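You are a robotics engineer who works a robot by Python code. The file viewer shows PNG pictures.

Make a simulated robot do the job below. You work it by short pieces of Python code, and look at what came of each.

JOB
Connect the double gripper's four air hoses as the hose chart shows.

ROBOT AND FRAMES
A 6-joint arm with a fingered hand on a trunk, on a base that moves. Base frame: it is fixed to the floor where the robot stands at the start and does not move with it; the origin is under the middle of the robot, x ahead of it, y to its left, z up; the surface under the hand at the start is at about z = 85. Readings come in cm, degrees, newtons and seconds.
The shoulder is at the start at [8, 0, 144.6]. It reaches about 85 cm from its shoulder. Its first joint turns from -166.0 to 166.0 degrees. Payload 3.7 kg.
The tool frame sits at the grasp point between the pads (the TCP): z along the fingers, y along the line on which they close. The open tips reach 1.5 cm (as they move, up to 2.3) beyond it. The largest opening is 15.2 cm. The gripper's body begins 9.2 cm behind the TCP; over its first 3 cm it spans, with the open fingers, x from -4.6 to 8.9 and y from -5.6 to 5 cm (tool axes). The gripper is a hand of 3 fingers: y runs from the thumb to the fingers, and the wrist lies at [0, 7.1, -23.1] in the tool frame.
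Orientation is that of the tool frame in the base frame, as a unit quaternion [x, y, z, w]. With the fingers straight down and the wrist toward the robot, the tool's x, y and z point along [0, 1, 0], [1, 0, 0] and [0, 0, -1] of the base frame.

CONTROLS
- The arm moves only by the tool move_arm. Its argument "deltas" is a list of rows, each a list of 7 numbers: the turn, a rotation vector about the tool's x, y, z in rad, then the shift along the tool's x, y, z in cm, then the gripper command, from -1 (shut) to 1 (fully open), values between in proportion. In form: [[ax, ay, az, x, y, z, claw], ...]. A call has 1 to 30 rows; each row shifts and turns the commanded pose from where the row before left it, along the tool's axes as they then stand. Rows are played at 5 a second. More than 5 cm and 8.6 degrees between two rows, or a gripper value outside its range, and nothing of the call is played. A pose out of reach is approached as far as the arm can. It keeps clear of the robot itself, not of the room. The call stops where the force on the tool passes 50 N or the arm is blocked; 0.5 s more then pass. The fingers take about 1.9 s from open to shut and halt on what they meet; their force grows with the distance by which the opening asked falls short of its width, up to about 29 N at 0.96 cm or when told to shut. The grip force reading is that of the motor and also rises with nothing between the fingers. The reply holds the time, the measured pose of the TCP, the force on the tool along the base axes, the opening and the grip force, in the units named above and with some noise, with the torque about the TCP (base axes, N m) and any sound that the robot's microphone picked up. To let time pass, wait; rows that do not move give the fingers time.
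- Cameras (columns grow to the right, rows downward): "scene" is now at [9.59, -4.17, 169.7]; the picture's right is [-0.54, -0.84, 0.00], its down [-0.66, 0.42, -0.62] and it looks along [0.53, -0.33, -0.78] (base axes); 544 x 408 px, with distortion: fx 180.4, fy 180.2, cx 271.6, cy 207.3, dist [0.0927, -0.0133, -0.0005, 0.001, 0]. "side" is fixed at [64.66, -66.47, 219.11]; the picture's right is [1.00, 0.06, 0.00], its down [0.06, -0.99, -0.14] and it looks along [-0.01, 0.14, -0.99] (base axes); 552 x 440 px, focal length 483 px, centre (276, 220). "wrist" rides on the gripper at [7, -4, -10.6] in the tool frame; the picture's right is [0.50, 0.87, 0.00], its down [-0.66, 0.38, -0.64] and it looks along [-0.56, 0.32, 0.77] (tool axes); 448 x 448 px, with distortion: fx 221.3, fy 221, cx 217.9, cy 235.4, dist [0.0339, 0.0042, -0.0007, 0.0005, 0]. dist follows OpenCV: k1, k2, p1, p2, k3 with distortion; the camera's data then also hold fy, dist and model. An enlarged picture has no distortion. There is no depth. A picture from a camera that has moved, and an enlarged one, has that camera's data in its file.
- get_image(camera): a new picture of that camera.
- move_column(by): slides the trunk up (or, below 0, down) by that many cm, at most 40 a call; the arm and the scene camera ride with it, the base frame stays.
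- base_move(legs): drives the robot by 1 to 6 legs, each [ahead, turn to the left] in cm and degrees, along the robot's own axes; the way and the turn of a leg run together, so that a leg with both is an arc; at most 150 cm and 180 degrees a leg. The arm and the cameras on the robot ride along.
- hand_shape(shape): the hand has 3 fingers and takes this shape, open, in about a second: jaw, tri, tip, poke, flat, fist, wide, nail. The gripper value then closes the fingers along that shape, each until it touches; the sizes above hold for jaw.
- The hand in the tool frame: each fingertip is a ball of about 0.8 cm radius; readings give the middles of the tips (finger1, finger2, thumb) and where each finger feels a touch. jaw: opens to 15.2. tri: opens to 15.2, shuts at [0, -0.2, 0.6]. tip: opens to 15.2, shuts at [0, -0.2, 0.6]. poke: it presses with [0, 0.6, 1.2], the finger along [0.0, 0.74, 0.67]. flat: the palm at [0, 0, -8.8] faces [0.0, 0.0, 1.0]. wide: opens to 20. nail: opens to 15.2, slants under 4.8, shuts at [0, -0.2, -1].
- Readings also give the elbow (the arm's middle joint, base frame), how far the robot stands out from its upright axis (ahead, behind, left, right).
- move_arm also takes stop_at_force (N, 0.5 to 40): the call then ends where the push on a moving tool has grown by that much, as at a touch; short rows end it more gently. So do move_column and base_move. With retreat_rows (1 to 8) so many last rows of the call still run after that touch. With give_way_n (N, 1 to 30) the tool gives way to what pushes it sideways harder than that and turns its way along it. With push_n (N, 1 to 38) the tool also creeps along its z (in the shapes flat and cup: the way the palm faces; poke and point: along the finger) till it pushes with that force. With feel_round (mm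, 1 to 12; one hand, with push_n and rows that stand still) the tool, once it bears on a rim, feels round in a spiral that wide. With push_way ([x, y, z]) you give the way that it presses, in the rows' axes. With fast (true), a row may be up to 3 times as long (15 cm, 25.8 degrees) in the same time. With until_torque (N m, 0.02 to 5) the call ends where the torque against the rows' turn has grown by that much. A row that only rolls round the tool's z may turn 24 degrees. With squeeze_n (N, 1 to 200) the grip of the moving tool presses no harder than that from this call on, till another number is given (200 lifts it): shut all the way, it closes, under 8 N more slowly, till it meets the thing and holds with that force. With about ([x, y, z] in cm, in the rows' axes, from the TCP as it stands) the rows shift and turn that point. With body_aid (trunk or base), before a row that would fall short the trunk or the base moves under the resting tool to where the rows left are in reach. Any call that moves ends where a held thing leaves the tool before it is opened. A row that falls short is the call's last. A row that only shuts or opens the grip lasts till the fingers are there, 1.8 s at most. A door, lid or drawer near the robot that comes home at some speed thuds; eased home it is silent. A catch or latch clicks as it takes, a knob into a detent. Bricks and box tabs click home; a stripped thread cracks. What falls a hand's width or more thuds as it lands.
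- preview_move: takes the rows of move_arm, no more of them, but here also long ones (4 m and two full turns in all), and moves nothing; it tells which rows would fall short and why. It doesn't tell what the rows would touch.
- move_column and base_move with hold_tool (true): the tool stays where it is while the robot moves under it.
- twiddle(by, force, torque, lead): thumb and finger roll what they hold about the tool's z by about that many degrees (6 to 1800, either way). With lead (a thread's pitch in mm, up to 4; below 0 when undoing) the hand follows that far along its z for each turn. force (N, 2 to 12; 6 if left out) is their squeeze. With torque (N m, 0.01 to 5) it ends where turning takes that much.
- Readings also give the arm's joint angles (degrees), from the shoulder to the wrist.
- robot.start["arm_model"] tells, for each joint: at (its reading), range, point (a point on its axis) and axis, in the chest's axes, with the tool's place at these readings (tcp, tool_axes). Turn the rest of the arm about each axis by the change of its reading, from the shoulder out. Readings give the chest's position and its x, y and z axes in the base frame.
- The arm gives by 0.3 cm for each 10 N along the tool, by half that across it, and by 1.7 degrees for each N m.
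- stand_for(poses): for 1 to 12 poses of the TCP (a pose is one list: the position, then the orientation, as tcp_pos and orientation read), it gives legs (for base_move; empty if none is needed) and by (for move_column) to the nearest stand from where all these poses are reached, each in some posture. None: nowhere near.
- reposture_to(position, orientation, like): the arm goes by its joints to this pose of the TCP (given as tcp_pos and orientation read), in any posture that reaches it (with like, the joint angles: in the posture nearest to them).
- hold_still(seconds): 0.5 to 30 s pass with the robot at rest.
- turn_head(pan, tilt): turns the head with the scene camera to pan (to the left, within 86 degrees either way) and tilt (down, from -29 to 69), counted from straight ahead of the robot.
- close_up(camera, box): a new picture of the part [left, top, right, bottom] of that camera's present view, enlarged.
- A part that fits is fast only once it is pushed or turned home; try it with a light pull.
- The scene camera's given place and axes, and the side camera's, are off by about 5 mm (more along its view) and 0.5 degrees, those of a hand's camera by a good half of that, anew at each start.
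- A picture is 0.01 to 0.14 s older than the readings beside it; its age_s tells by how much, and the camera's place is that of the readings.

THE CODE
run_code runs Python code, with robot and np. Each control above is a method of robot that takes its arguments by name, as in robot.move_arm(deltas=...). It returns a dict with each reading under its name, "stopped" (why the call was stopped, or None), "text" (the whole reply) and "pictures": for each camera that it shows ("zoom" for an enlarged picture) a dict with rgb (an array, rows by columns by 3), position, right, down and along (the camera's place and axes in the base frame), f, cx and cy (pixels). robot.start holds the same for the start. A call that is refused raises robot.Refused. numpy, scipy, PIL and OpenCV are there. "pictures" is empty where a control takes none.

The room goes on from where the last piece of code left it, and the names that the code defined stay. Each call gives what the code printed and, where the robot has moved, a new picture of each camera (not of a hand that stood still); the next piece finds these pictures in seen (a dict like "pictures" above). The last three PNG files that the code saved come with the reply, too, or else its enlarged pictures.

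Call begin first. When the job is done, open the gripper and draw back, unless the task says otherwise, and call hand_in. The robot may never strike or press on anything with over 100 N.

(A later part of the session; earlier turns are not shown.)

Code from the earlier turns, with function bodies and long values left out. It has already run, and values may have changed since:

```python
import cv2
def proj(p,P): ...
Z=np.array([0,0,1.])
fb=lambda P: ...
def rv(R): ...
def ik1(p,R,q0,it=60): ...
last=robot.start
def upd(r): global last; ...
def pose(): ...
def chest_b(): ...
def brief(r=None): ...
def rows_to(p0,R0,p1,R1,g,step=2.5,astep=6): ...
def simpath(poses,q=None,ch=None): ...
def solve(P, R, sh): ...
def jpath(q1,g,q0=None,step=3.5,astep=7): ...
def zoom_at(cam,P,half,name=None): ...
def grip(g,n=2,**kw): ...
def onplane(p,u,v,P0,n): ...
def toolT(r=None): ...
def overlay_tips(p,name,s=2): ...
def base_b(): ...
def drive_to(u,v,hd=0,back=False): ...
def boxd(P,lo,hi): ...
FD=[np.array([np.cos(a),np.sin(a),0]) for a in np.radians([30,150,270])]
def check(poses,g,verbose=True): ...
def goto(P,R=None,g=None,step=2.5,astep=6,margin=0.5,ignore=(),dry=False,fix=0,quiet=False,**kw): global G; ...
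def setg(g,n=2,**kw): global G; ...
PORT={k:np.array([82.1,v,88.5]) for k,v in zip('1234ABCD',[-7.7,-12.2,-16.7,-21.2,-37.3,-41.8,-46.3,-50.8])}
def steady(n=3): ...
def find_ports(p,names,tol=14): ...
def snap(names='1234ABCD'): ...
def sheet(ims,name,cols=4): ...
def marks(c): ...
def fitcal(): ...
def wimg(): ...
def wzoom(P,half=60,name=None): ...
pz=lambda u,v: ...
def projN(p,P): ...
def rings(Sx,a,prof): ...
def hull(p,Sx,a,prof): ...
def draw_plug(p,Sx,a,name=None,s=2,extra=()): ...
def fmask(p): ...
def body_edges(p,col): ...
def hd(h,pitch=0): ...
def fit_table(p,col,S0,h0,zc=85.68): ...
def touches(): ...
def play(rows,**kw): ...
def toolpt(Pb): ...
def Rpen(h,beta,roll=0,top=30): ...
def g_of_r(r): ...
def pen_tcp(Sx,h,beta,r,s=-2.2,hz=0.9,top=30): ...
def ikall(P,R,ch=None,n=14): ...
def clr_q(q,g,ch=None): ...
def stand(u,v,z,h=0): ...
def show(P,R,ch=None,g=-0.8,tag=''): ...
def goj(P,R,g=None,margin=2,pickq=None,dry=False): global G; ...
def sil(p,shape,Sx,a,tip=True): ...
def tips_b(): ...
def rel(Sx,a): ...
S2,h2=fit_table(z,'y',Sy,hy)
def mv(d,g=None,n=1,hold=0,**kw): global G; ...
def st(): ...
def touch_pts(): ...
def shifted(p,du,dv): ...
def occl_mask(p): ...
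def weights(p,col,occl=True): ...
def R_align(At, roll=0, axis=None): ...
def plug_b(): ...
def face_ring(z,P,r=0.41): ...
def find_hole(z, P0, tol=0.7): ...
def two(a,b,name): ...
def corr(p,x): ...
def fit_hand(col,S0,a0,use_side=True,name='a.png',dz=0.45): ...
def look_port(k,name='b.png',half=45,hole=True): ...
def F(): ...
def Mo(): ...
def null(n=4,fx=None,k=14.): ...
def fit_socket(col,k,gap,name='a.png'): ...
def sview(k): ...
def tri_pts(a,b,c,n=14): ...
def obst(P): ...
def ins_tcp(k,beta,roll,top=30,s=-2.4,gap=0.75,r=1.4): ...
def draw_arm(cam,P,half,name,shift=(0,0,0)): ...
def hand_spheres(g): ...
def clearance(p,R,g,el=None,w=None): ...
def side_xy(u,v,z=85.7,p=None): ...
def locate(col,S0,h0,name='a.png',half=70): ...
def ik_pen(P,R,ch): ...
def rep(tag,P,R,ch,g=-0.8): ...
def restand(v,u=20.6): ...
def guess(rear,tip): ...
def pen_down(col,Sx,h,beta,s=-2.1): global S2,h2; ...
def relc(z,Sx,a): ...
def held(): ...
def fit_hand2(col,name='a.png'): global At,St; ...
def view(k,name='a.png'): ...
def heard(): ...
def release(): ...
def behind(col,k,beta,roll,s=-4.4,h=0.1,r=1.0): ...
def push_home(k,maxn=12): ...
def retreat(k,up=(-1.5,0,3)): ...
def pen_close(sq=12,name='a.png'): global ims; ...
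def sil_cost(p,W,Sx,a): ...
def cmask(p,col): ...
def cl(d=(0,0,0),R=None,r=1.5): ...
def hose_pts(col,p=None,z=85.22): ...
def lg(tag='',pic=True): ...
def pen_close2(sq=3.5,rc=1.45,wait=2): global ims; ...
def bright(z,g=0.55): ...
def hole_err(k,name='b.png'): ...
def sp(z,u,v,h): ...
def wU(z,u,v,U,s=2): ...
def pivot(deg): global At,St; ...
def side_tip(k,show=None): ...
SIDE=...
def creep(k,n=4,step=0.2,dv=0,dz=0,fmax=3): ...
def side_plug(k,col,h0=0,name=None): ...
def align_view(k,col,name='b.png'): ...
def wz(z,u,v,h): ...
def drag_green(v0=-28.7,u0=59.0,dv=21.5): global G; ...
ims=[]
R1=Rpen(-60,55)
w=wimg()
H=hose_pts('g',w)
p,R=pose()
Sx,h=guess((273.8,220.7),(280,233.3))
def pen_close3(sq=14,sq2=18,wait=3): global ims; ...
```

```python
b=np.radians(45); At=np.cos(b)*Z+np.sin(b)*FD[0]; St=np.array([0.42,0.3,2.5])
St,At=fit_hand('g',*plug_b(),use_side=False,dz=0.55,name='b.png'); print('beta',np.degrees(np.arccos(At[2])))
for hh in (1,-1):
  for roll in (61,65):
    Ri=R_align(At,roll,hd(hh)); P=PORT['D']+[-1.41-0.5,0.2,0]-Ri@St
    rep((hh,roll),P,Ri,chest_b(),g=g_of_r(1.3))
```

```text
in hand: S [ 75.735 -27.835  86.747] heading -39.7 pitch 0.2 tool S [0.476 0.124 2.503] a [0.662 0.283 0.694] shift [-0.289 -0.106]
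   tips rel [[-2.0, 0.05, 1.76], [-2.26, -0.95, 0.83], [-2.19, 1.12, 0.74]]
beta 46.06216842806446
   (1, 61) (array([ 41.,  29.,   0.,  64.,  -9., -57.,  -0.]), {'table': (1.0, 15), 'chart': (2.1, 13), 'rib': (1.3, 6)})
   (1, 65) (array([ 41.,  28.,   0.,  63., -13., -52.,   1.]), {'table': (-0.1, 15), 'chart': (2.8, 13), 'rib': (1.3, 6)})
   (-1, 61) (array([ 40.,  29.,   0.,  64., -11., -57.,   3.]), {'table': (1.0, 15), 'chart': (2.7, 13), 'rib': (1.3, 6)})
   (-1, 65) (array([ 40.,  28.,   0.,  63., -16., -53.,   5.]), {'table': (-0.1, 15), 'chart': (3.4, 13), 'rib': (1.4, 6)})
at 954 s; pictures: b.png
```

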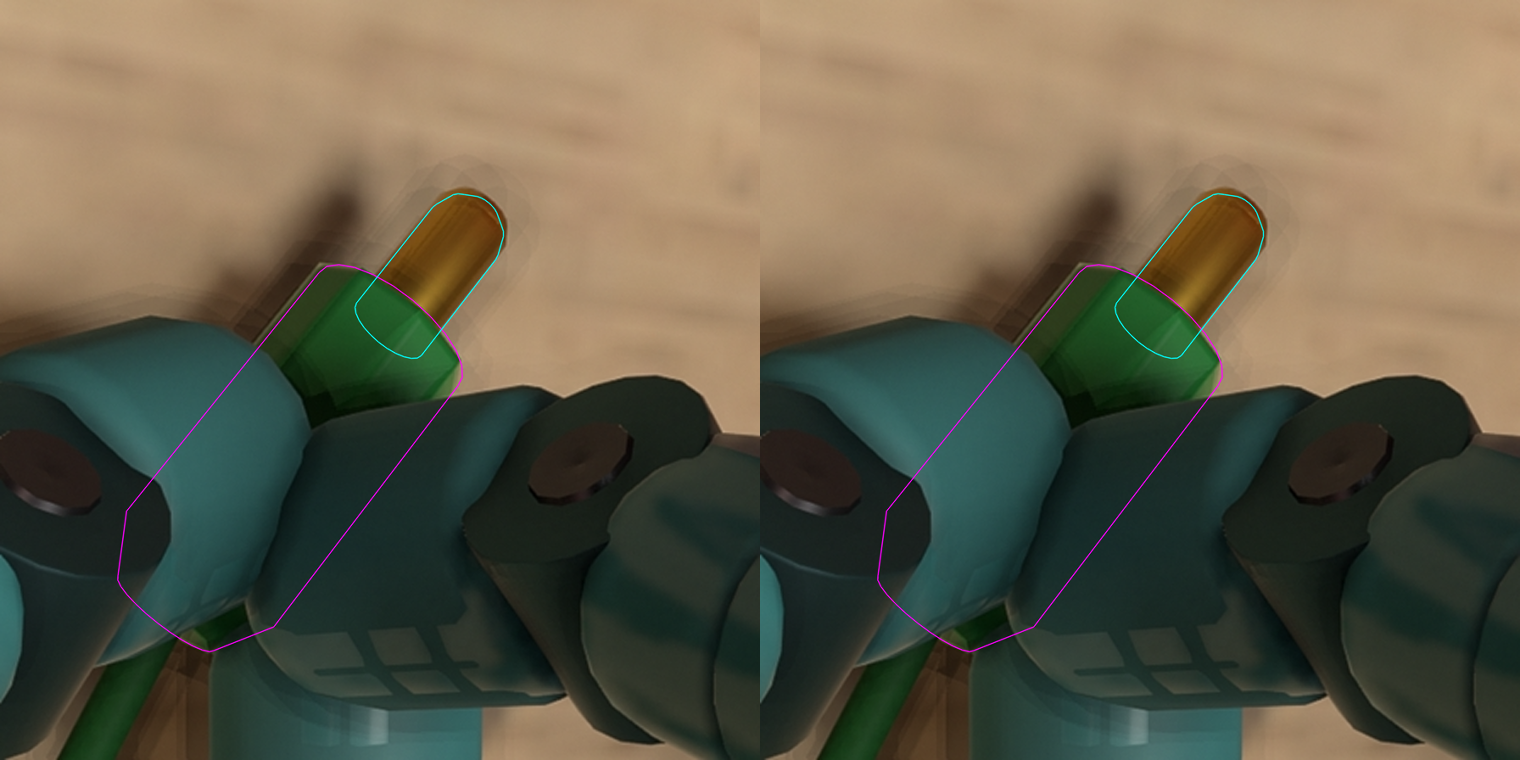

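```python
ims=[]
Ri=R_align(At,58,hd(1))
p,R=pose(); goto(p+[0,0,2.8],quiet=True,ignore=('table',),step=1)
goto(np.array([77.5,-35.5,90.6])-Ri@St,Ri,ignore=('table',),step=1.3,astep=5,quiet=True); lg(pic=False); held()
goto(np.array([79.0,-43,90.25])-Ri@St,Ri,ignore=('table',),step=1.2,quiet=True); held()
goto(np.array([79.2,-49.5,90.25])-Ri@St,Ri,ignore=('table',),step=0.8,stop_at_force=4); lg(pic=False); held()
NOTIP=True; align_view('D','g')
```

```text
r [0.27 1.13 1.24] z [-0.15  0.4   0.38] open 1.54 grip 18.0 F [ 0.8 -0.7 -0.7] [None, [-0.83, 0.05, 0.98], [-0.25, -1.02, 0.91]] sep 1.22 tipsep 2.07
   held 18.0 1.54
   held 18.1 1.54
  check: ikerr 0.00 qend [ 42.  29.   0.  66.  -6. -61.  -2.] {'table': (1.9, 15), 'grip': (2.6, 1), 'chart': (1.8, 13), 'rib': (1.2, 6)}
t 963.7 tcp [ 76.987 -48.134  90.94 ] psi -131.0 z [ 0.703 -0.656 -0.274] F [-0.686  0.52   0.   ] open 1.54 grip 17.7 q [42.0, 28.4, 0.0, 66.8, -6.2, -61.1, -1.5]  
   > touch: [-, [-0.82, -0.01, 1.07], [-0.31, -0.91, 0.88]]
   > joints allow a turn about the tool's z of: [170.0, -150.0]
 r [0.27 1.13 1.24] z [-0.15  0.4   0.38] open 1.54 grip 17.7 F [-0.7  0.5  0. ] [None, [-0.82, -0.01, 1.07], [-0.31, -0.91, 0.88]] sep 1.05 tipsep 2.07
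   held 17.7 1.54
   side fit: heading 1.6 gap 0.97 dV tip -0.40 dV pinch -0.29
   wrist: hole-tip [ 0.86  -0.19  -0.143] at side gap [ 0.971 -0.373 -0.131] heading 0.7 pitch 0.1 score 1.6
at 964 s; pictures: scene, wrist, side, b.png
```

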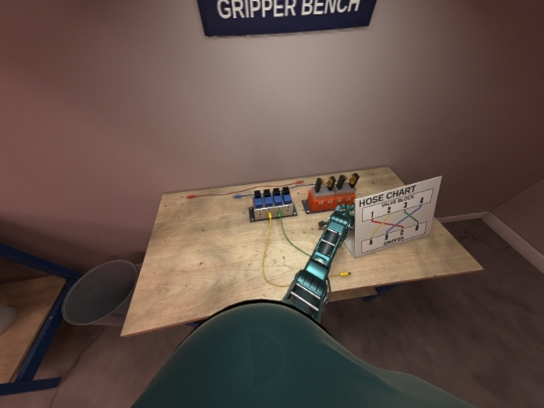

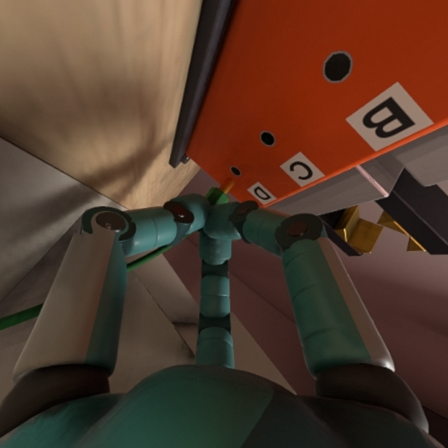

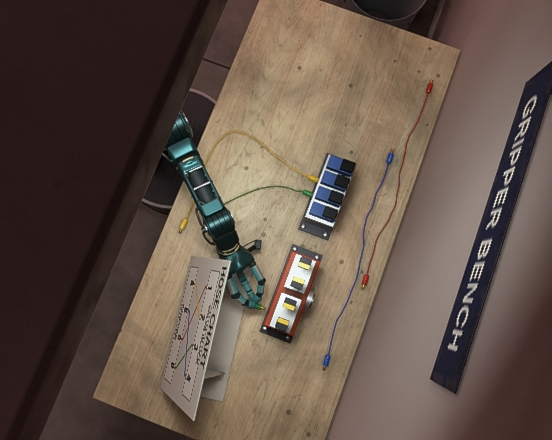

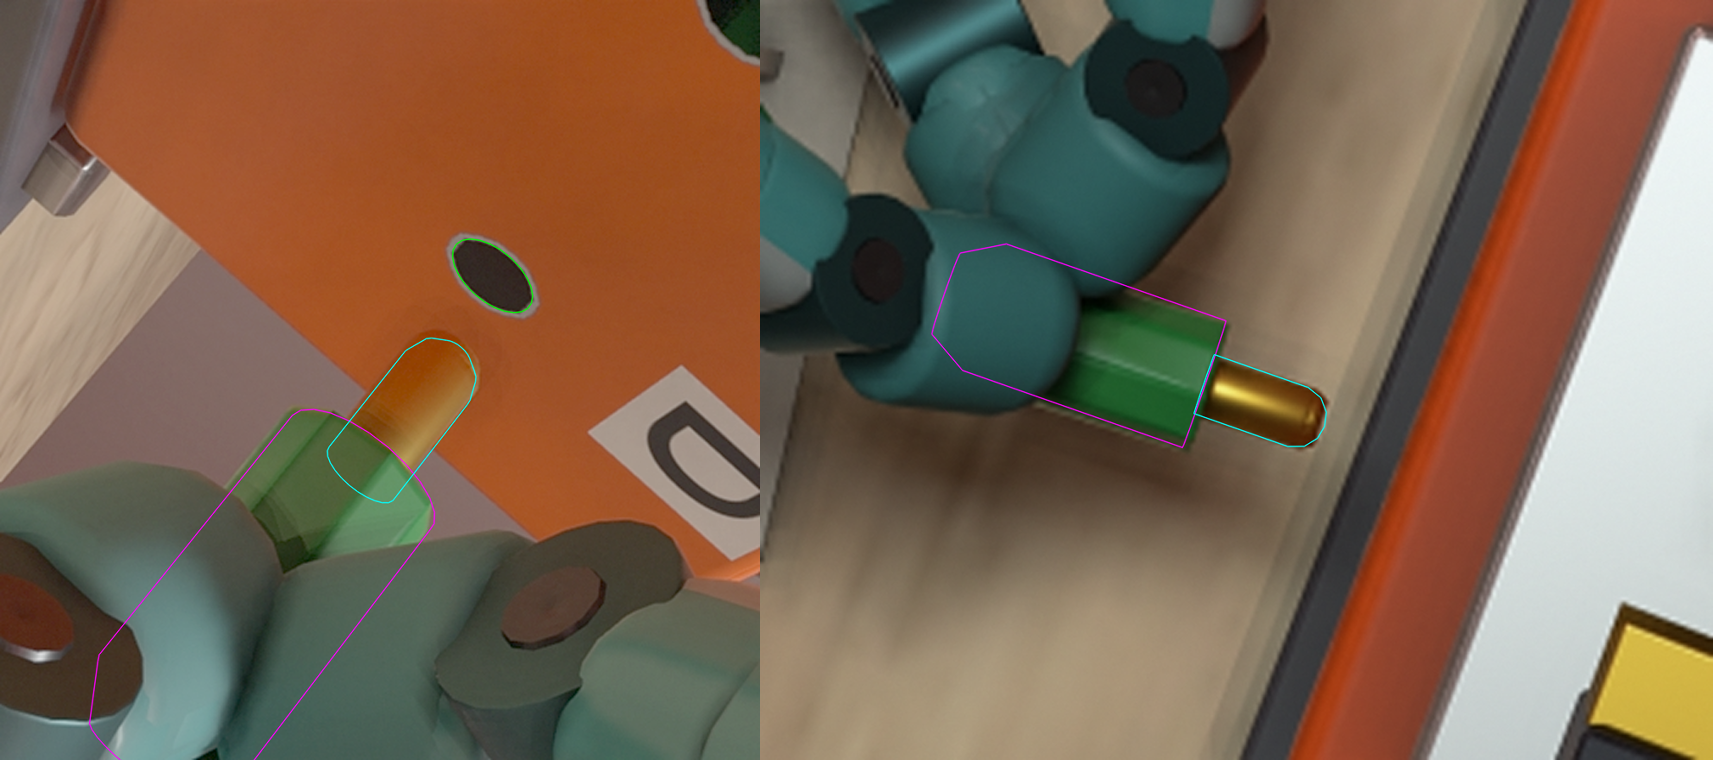

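```python
mv([0.65,-0.39,-0.11],n=6,hold=3,stop_at_force=2.5); lg(pic=False); held()
align_view('D','g')
```

```text
r [0.27 1.13 1.24] z [-0.15  0.4   0.38] open 1.54 grip 17.8 F [ 0.1 -0.1 -0.3] [None, [-0.82, 0.14, 1.04], [-0.25, -1.0, 0.96]] sep 1.28 tipsep 2.07
   held 17.8 1.54
   side fit: heading 2.0 gap 0.19 dV tip -0.10 dV pinch 0.03
   wrist: hole-tip [ 0.074  0.203 -0.024] at side gap [ 0.191 -0.003 -0.008] heading 0.7 pitch 0.1 score 1.2
at 966 s; pictures: scene, wrist, side, b.png
```

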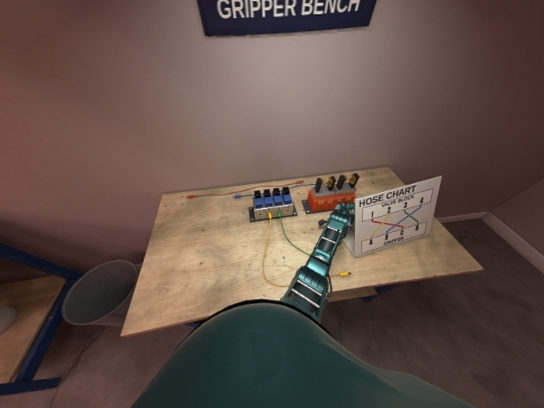

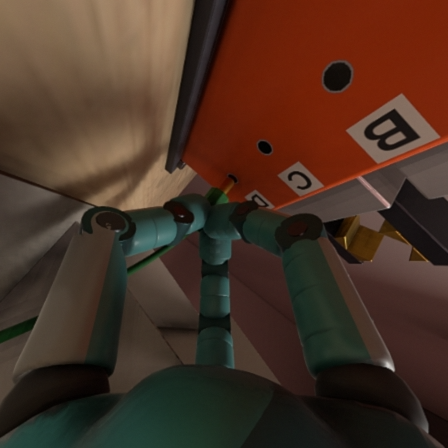

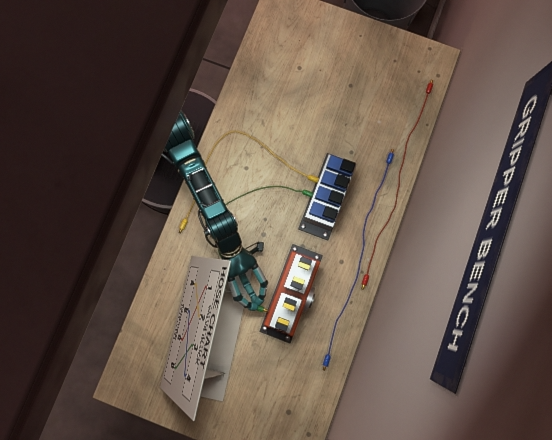

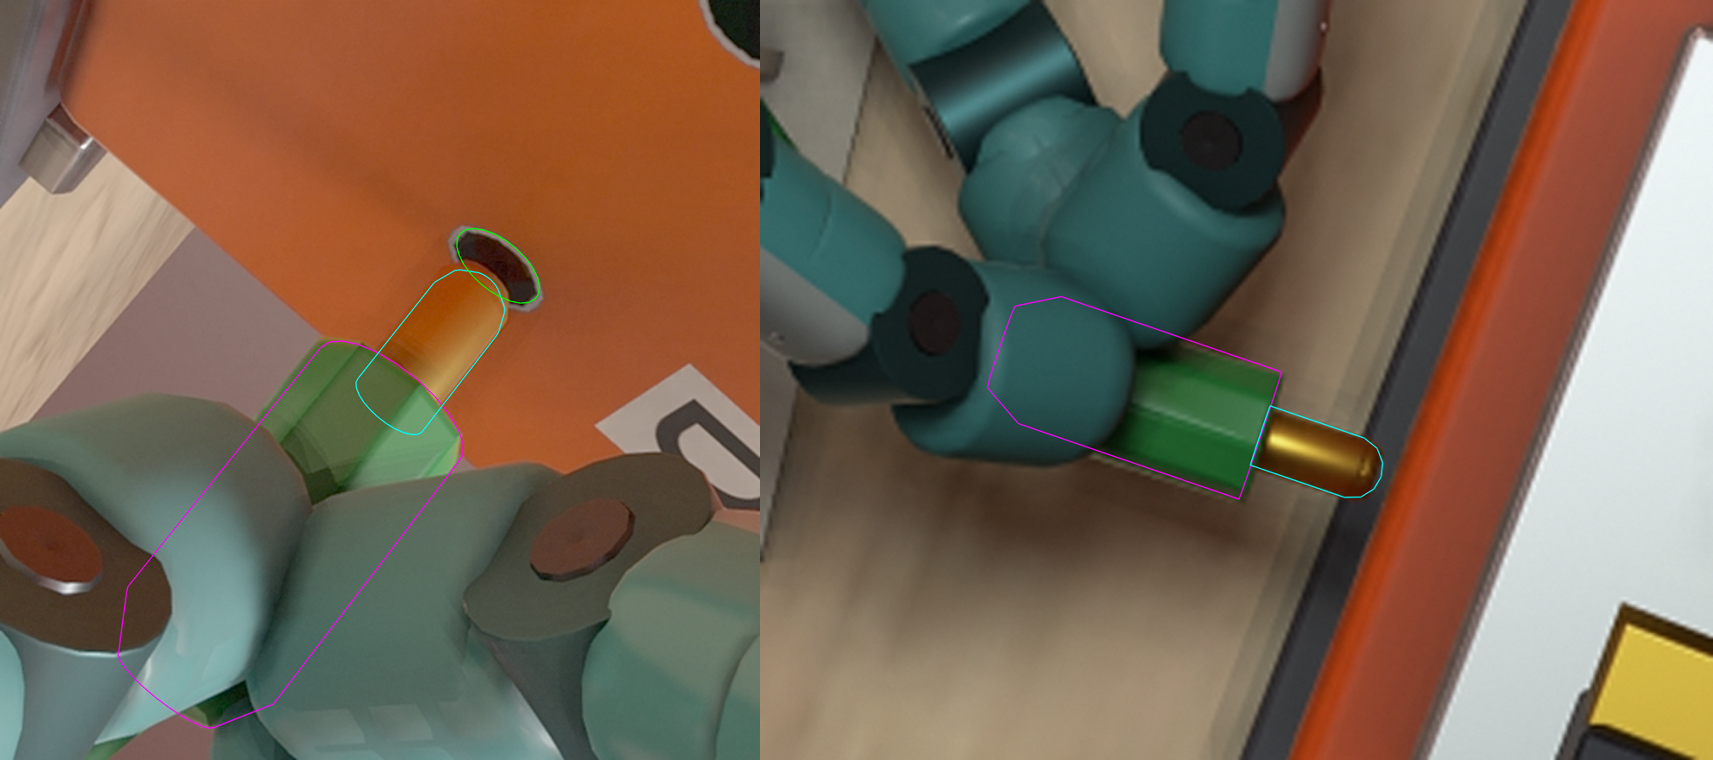

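```python
mv([0,-0.11,0],n=1,hold=3); side_plug('D','g')
creep('D',4,step=0.1,fmax=1.8)
```

```text
side fit: heading 2.0 gap 0.23 dV tip 0.01 dV pinch 0.13
0 [ 77.797 -48.751  90.84 ] F [0.1 0.1 0.3] 18.3 [False, True, True] []
   side: gap 0.23  tip V -50.72  dV 0.16  brass len 1.22
1 [ 77.875 -48.632  90.69 ] F [-0.3 -0.3 -0.2] 18.1 [False, True, True] []
   side: gap 0.13  tip V -50.62  dV 0.06  brass len 1.22
2 [ 77.881 -48.651  90.68 ] F [-2.   0.  -0.2] 18.0 [False, True, True] []
   side: gap 0.12  tip V -50.60  dV 0.04  brass len 1.22
at 970 s; pictures: scene, wrist, side, a.png
```

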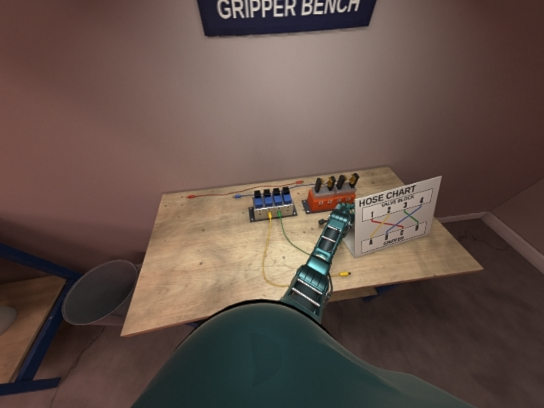

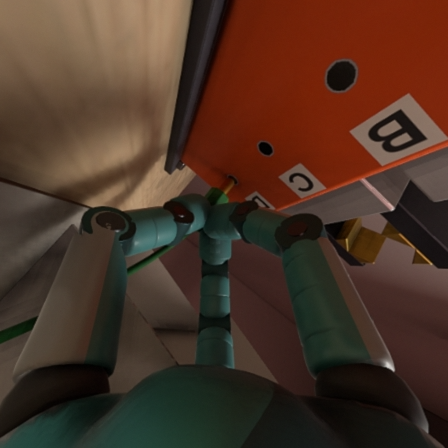

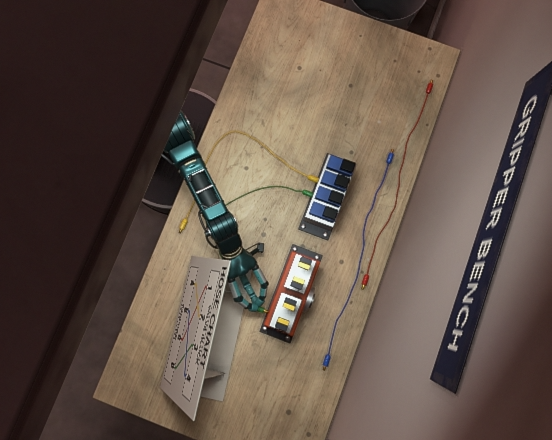

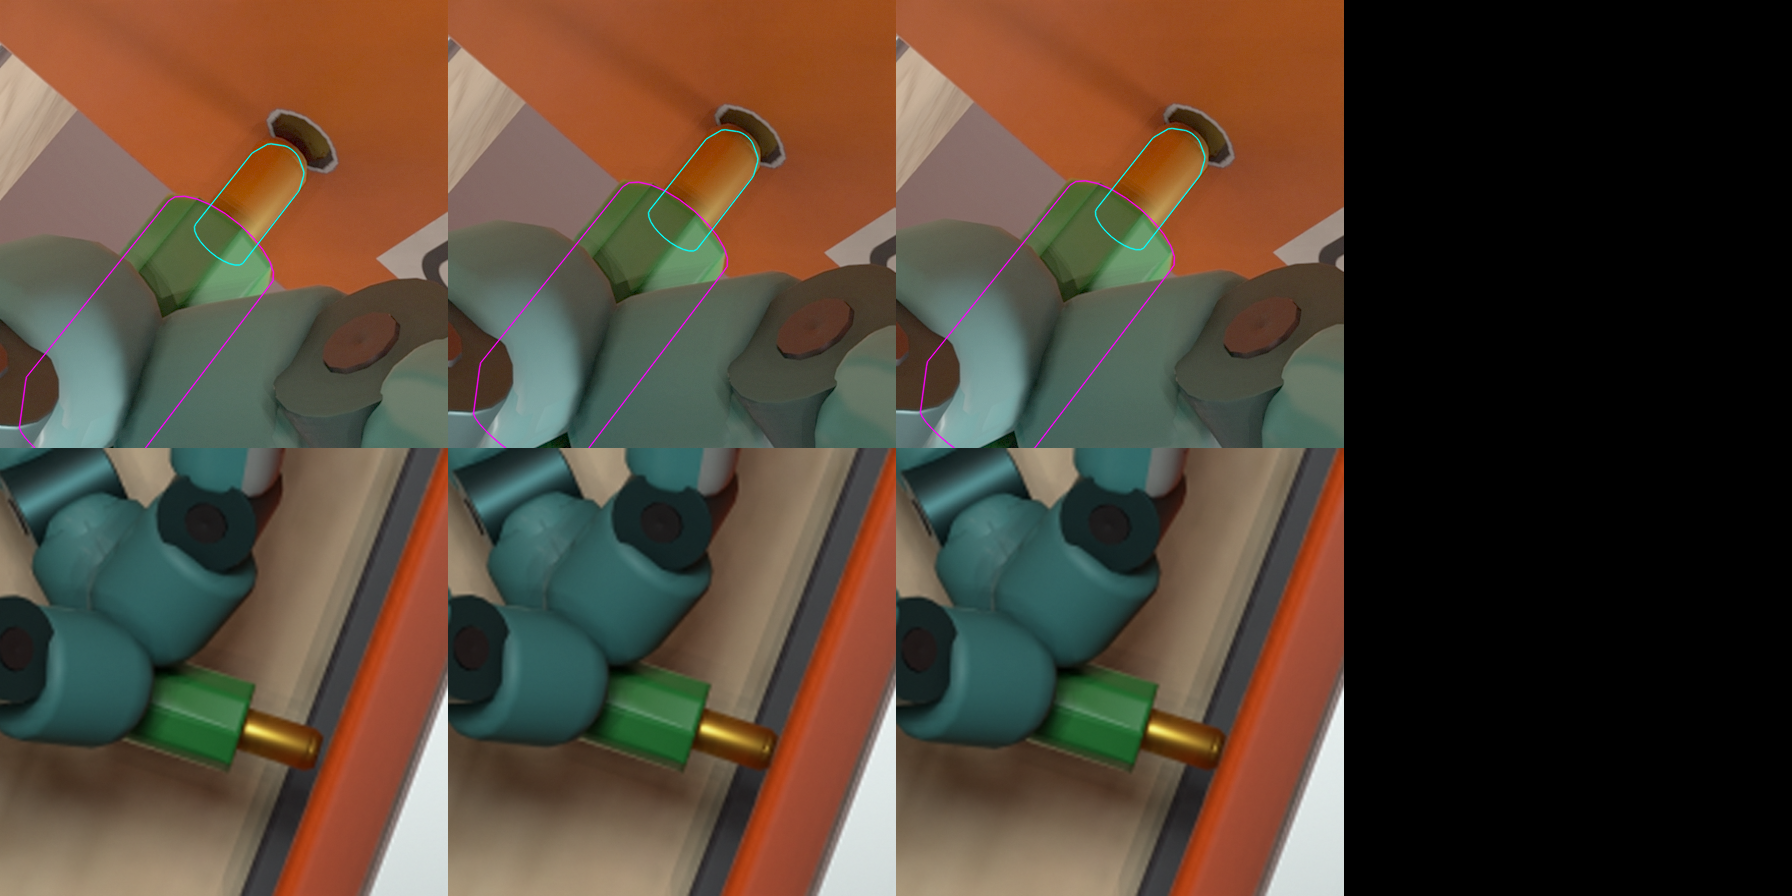

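```python
steady(3); print(F()); hh,e,im2=side_plug('D','g')
z=wzoom(plug_b()[0]+1.2*plug_b()[1],16); zs=zoom_at('side',PORT['D']+[0.2,-0.5,0],6)
two(bright(z,0.6)['rgb'],bright(zs,0.7)['rgb'],'a.png')
p,R=z['tool']; H,sc=find_hole(z,PORT['D'].copy(),0.9); print(H,sc)
for d in ([0.1,0,0],[0,0.1,0],[0,0,0.1]): print(d,(proj(z,fb(H+d))-proj(z,fb(H)))*760/448)
print(proj(z,fb(H))*760/448)
```

```text
[-2.126 -0.034 -0.43 ]
   side fit: heading 2.1 gap 0.04 dV tip 0.08 dV pinch 0.22
[ 81.35  -49.699  90.197] 0.7233687043190002
[0.1, 0, 0] [ 18.96 -24.31]
[0, 0.1, 0] [ 12.92  -11.804]
[0, 0, 0.1] [25.739 22.976]
[473.48  342.427]
at 971 s; pictures: scene, wrist, side, a.png
```

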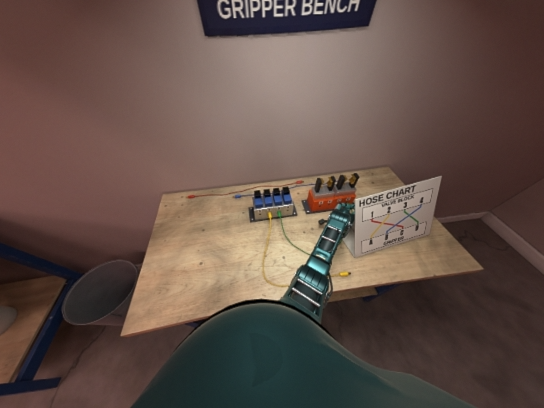

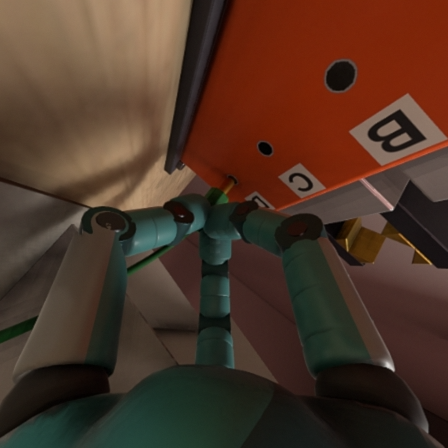

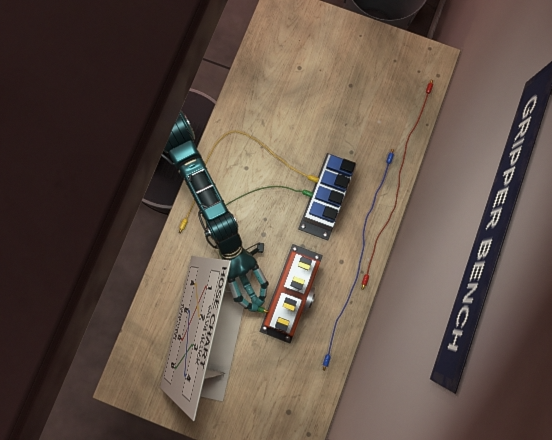

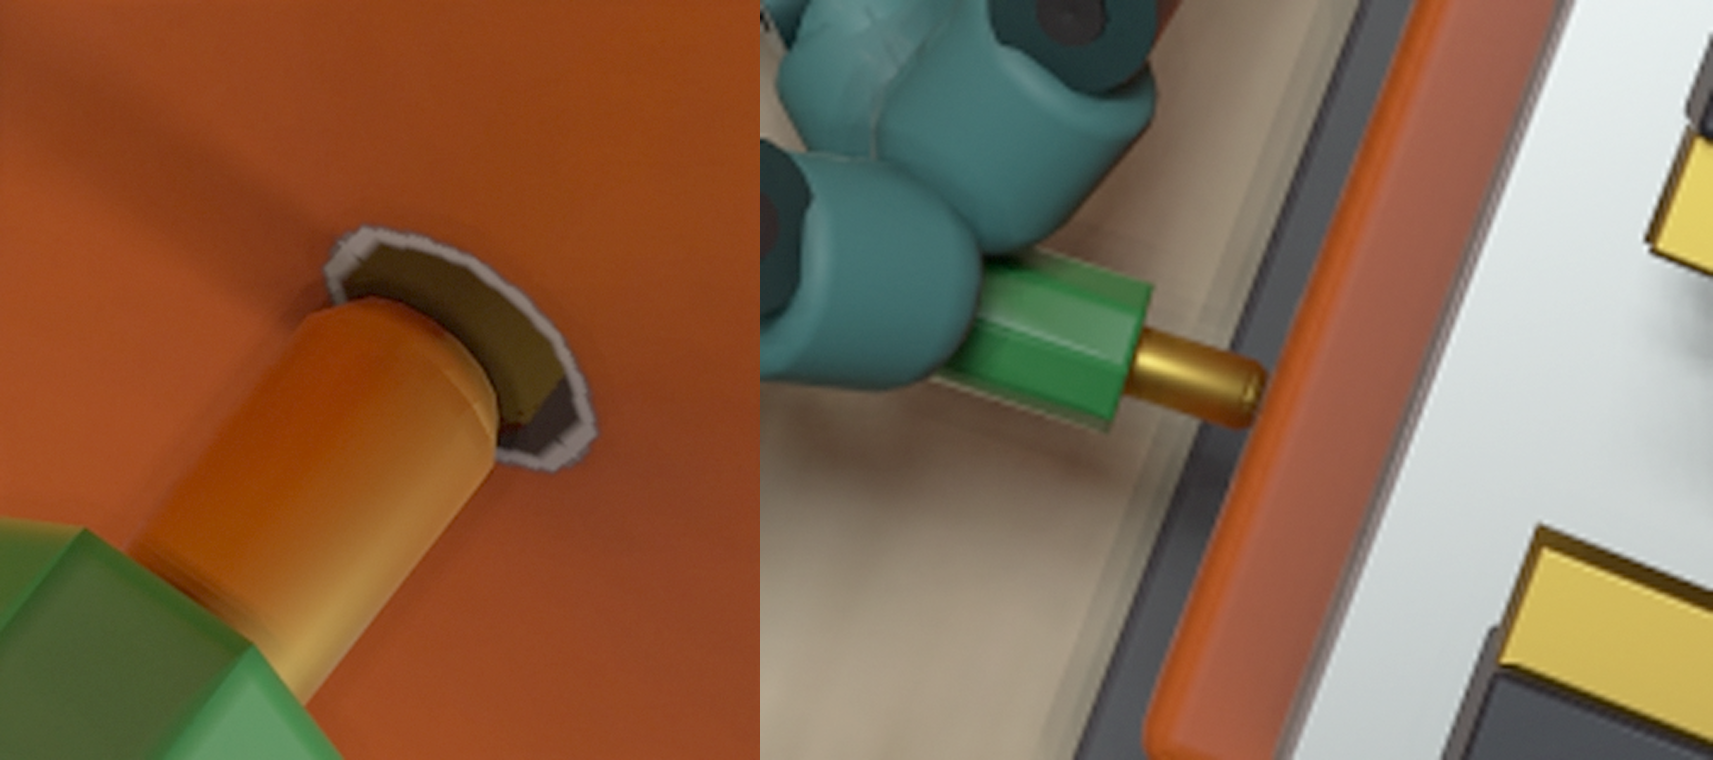

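```python
SIDE.update({'D':(81.87,-50.43),'C':(81.90,-46.07),'B':(81.92,-41.71),'A':(81.94,-37.35)})
def tipzoom(k):
    z=wzoom(plug_b()[0]+1.2*plug_b()[1],20); return bright(z,0.6)['rgb']
def creep(k,col,n=4,step=0.1,fmax=2.5,center=True):
    ims=[];ims2=[]; dv=0
    for i in range(n):
        mv([step,dv,0],n=2,hold=3)
        print(i,pose()[0],'F',F().round(1),last['grip_force'],[t is not None for t in touch_pts()],heard()); hh,e,im2=side_plug(k,col)
        dv=float(np.clip(0.7*e[1],-0.12,0.12)) if center and e[0]>0.05 and abs(e[1])>0.04 else 0
        ims.append(tipzoom(k)); ims2.append(cv2.resize(sview(k)[:,56:496],(448,448)))
        if np.linalg.norm(F())>fmax or sum(t is not None for t in touch_pts())<2: break
    while len(ims)<4: ims.append(ims[-1]*0); ims2.append(ims2[-1]*0)
    sheet(ims[-4:]+ims2[-4:],'a.png',4)
mv([-0.35,0,0],n=2,hold=2); mv([0,0.2,0.05],n=2,hold=3); hh,e,_=side_plug('D','g')
if abs(e[1])>0.05: mv([0,e[1],0],n=1,hold=3); side_plug('D','g')
creep('D','g',5)
```

```text
side fit: heading 2.0 gap 0.31 dV tip 0.04 dV pinch 0.16
0 [ 77.898 -48.572  90.77 ] F [ 0.  -0.2 -0. ] 18.1 [False, True, True] []
   side fit: heading 1.7 gap 0.17 dV tip 0.10 dV pinch 0.21
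1 [ 77.77  -48.361  90.96 ] F [-0.2 -0.1 -0.2] 18.2 [False, True, True] []
   side fit: heading 2.3 gap 0.08 dV tip 0.00 dV pinch 0.15
2 [ 77.942 -48.58   90.95 ] F [ 0.6 -0.   0.5] 18.0 [False, True, True] []
   side fit: heading 2.2 gap -0.01 dV tip 0.03 dV pinch 0.17
3 [ 78.097 -48.605  90.82 ] F [-0.1  0.1  0. ] 17.9 [False, True, True] []
   side fit: heading 2.2 gap -0.06 dV tip 0.06 dV pinch 0.19
4 [ 78.118 -48.504  90.92 ] F [-0.7  0.2 -0.4] 18.7 [False, True, True] []
   side fit: heading 2.0 gap -0.06 dV tip -0.00 dV pinch 0.13
at 979 s; pictures: scene, wrist, side, a.png
```

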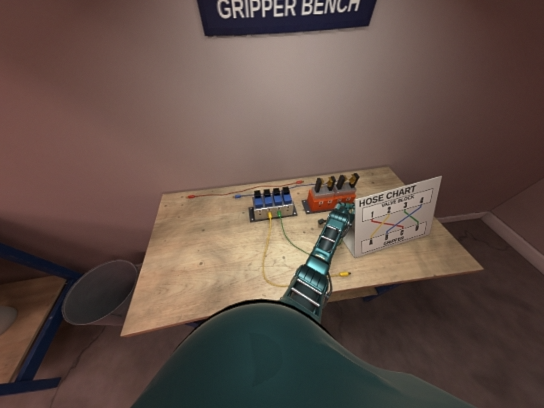

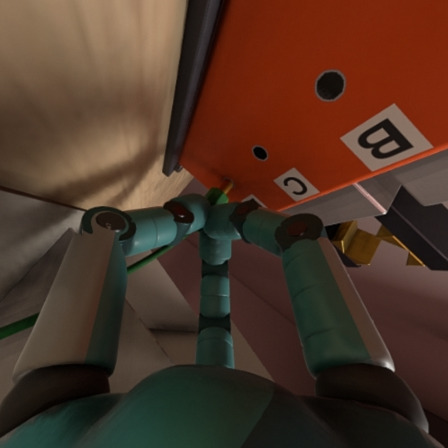

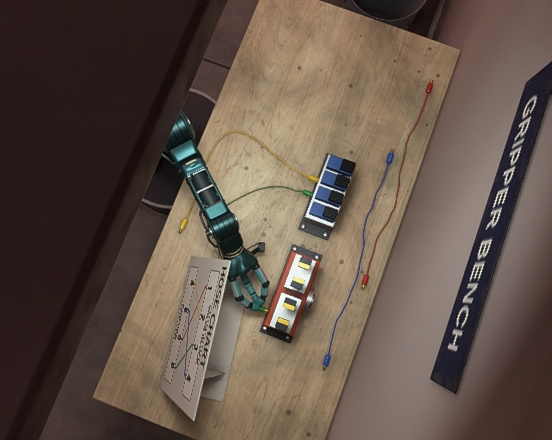

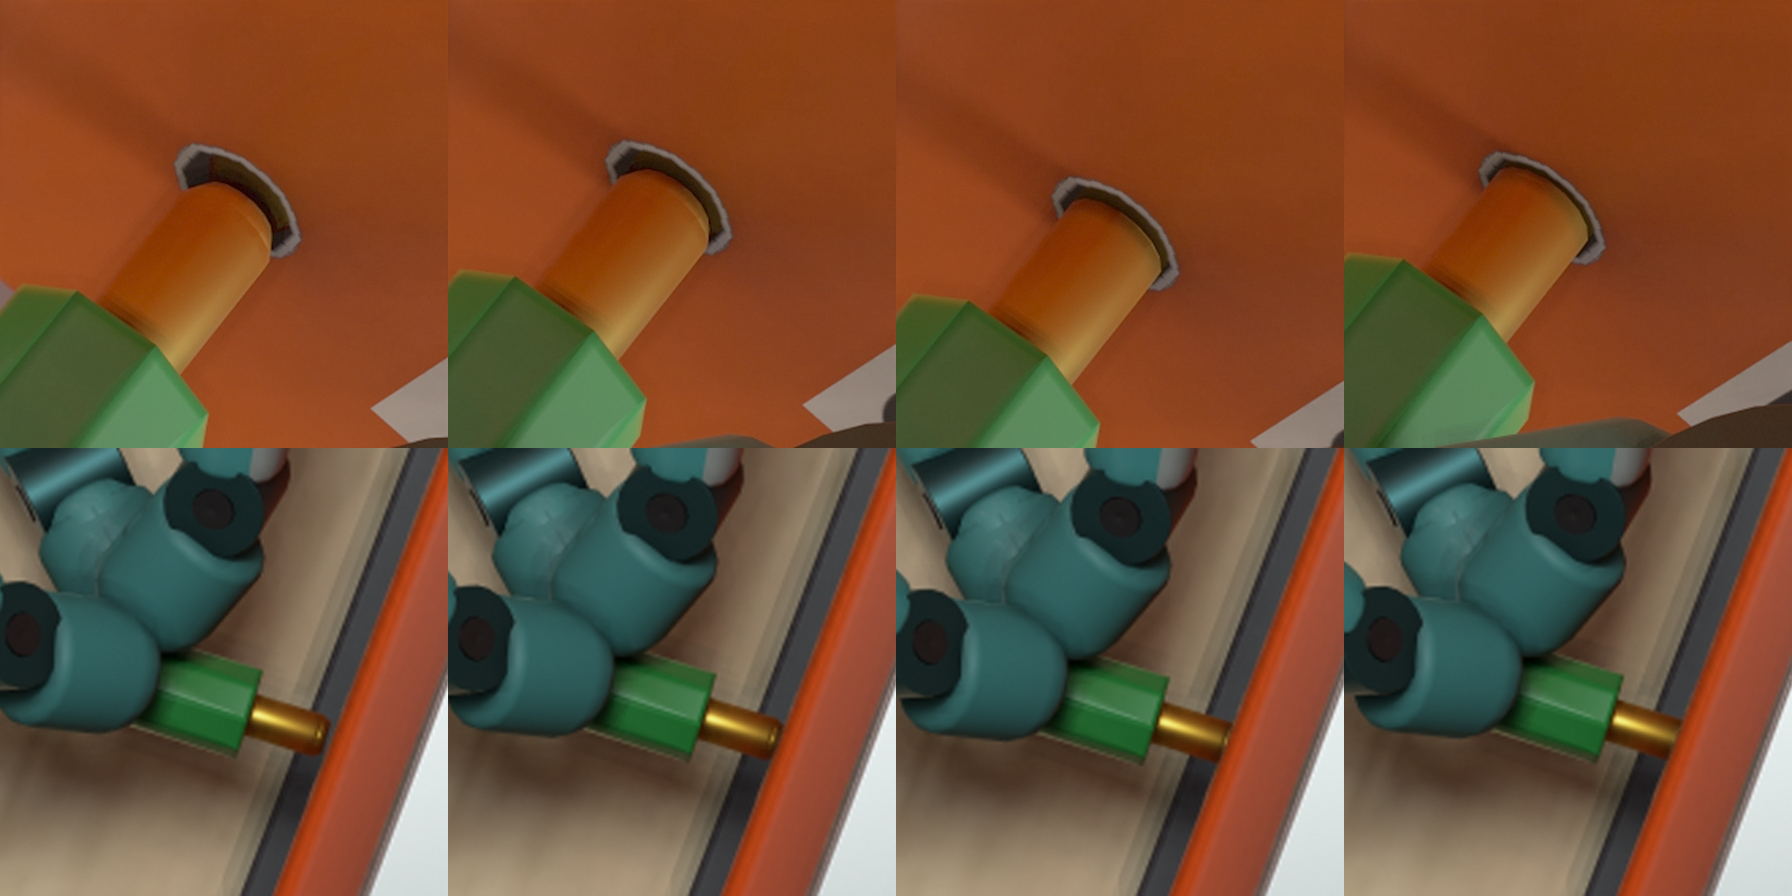

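```python
creep('D','g',6,step=0.13,fmax=6,center=False)
```

```text
0 [ 78.155 -48.524  90.91 ] F [-1.9  0.   0. ] 18.4 [False, True, True] []
   side fit: heading 2.2 gap -0.08 dV tip 0.01 dV pinch 0.15
1 [ 78.242 -48.601  90.75 ] F [-2.4  0.5  0.2] 18.2 [False, True, True] []
   side fit: heading 2.9 gap -0.08 dV tip 0.01 dV pinch 0.20
2 [ 78.408 -48.56   90.75 ] F [-4.3 -0.2 -0.2] 18.3 [False, True, True] []
   side fit: heading 2.8 gap -0.08 dV tip 0.02 dV pinch 0.20
3 [ 78.622 -48.609  90.69 ] F [-4.1  0.1  0.1] 17.8 [False, True, True] []
   side fit: heading 3.3 gap -0.15 dV tip 0.02 dV pinch 0.23
4 [ 78.601 -48.542  90.74 ] F [-2.3  1.2 -0.4] 18.3 [False, False, True] []
   side fit: heading 3.5 gap -0.22 dV tip 0.02 dV pinch 0.24
at 985 s; pictures: scene, wrist, side, a.png
```

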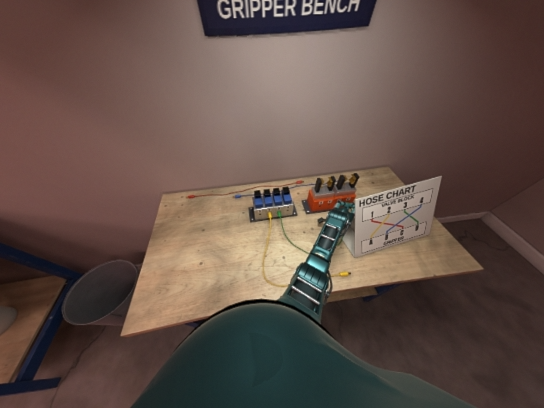

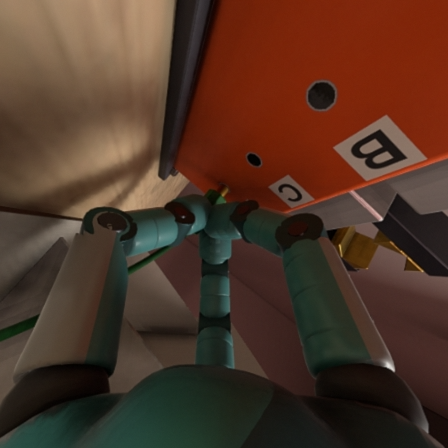

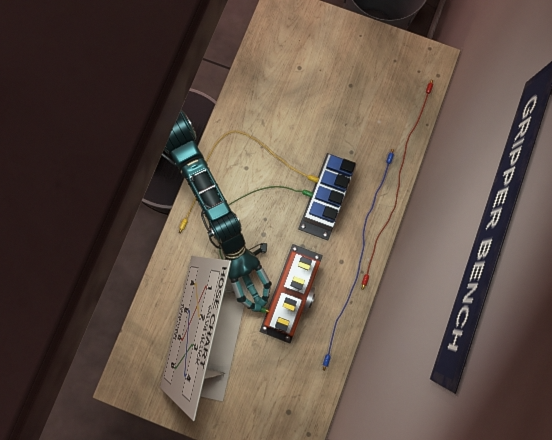

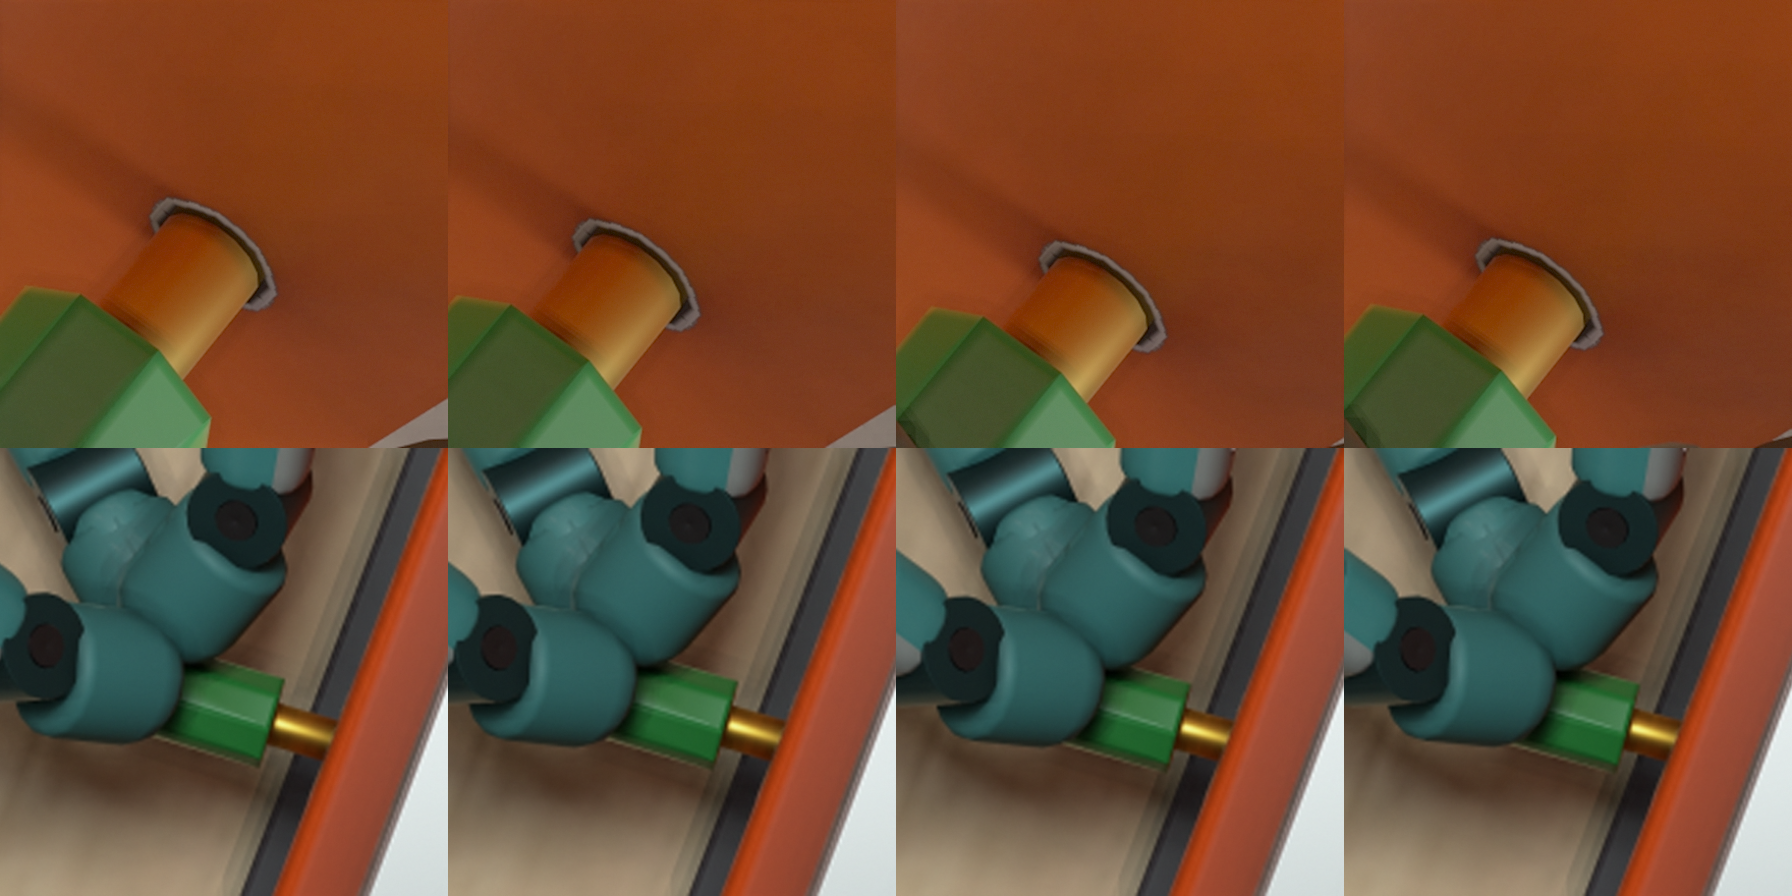

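```python
p,R=pose(); print(p)
cl([-0.15,0,0],r=1.85); cl([-0.75,0,0],r=2.2); cl([-2.35,0,0],r=2.2); cl([-2.35,0,0],r=1.9)
for be in (48,53,58):
  for ro in (55,60):
    R2=Rpen(0,be,ro); t=R2@FD[0]; m=np.array([0,np.sin(np.radians(ro)),np.cos(np.radians(ro))]); Ss=p+R@St
    tgt=Ss+[-4.4,0,0]+0.1*m-0.6*R2[:,2]+0.5*t; print(be,ro,end=' '); cl(tgt-p,R2,2.0); print('      end',end=' '); cl(tgt-p+[1.5,0,0],R2,1.0)
```

```text
[ 78.601 -48.542  90.74 ]
clear [-0.2  0.   0. ] 0.0 {'table': (1.3, 10), 'grip': (0.7, 1), 'chart': (2.2, 13), 'rib': (2.3, 6)}
clear [-0.8  0.   0. ] 0.0 {'table': (1.1, 10), 'grip': (1.1, 0), 'chart': (1.9, 13), 'rib': (1.7, 6)}
clear [-2.4  0.   0. ] 0.0 {'table': (1.1, 10), 'grip': (2.7, 0), 'chart': (1.4, 13), 'rib': (0.2, 6)}
clear [-2.4  0.   0. ] 0.0 {'table': (1.3, 10), 'grip': (2.9, 1), 'chart': (1.4, 13), 'rib': (0.2, 6)}
48 55 clear [-2.3 -0.6 -0.1] 0.0 {'table': (2.0, 9), 'grip': (2.6, 1), 'chart': (-0.6, 13), 'rib': (1.2, 7)}
      end clear [-0.8 -0.6 -0.1] 0.0 {'table': (2.5, 10), 'grip': (1.7, 1), 'chart': (-0.1, 16), 'rib': (1.3, 7)}
48 60 clear [-2.3 -0.5 -0.2] 0.0 {'table': (1.7, 10), 'grip': (2.6, 1), 'chart': (0.4, 13), 'rib': (1.0, 6)}
      end clear [-0.8 -0.5 -0.2] 0.0 {'table': (2.1, 10), 'grip': (1.7, 1), 'chart': (1.0, 13), 'rib': (1.8, 7)}
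53 55 clear [-2.3 -0.6 -0.1] 0.0 {'table': (2.1, 9), 'grip': (2.3, 1), 'chart': (0.3, 13), 'rib': (1.3, 6)}
      end clear [-0.8 -0.6 -0.1] 0.0 {'table': (2.7, 10), 'grip': (1.4, 1), 'chart': (0.7, 16), 'rib': (2.1, 7)}
53 60 clear [-2.3 -0.5 -0.2] 0.0 {'table': (1.9, 10), 'grip': (2.3, 1), 'chart': (1.4, 13), 'rib': (1.1, 6)}
      end clear [-0.8 -0.5 -0.2] 0.0 {'table': (2.3, 10), 'grip': (1.4, 1), 'chart': (2.0, 16), 'rib': (2.3, 10)}
58 55 clear [-2.2 -0.6 -0.1] 0.0 {'table': (2.2, 9), 'grip': (2.0, 1), 'chart': (1.3, 16), 'rib': (1.4, 6)}
      end clear [-0.7 -0.6 -0.1] 0.0 {'table': (2.9, 9), 'grip': (1.1, 1), 'chart': (1.5, 14), 'rib': (2.8, 7)}
58 60 clear [-2.2 -0.6 -0.2] 0.0 {'table': (2.0, 9), 'grip': (2.0, 1), 'chart': (2.4, 13), 'rib': (1.2, 6)}
      end clear [-0.7 -0.6 -0.2] 0.0 {'table': (2.5, 10), 'grip': (1.1, 1), 'chart': (3.0, 16), 'rib': (2.7, 10)}
at 985 s; pictures: none, as the robot has not moved
```

```python
Ss=p+R@St
mv([-0.1,0,0],hold=2); print('before release',F())
mv([0,0,0],g_of_r(1.8),hold=2,squeeze_n=200); print('opened',F(),touch_pts())
mv([-0.6,0,0],g_of_r(2.15),n=2,hold=2); print(F(),touch_pts())
view('D')
```

```text
before release [-0.832  2.066 -0.67 ]
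opened [-0.514  1.044 -0.03 ] [None, None, [-0.46, -1.35, 0.8]]
[-0.253  0.476 -0.2  ] [None, None, None]
at 988 s; pictures: scene, wrist, side, a.png
```

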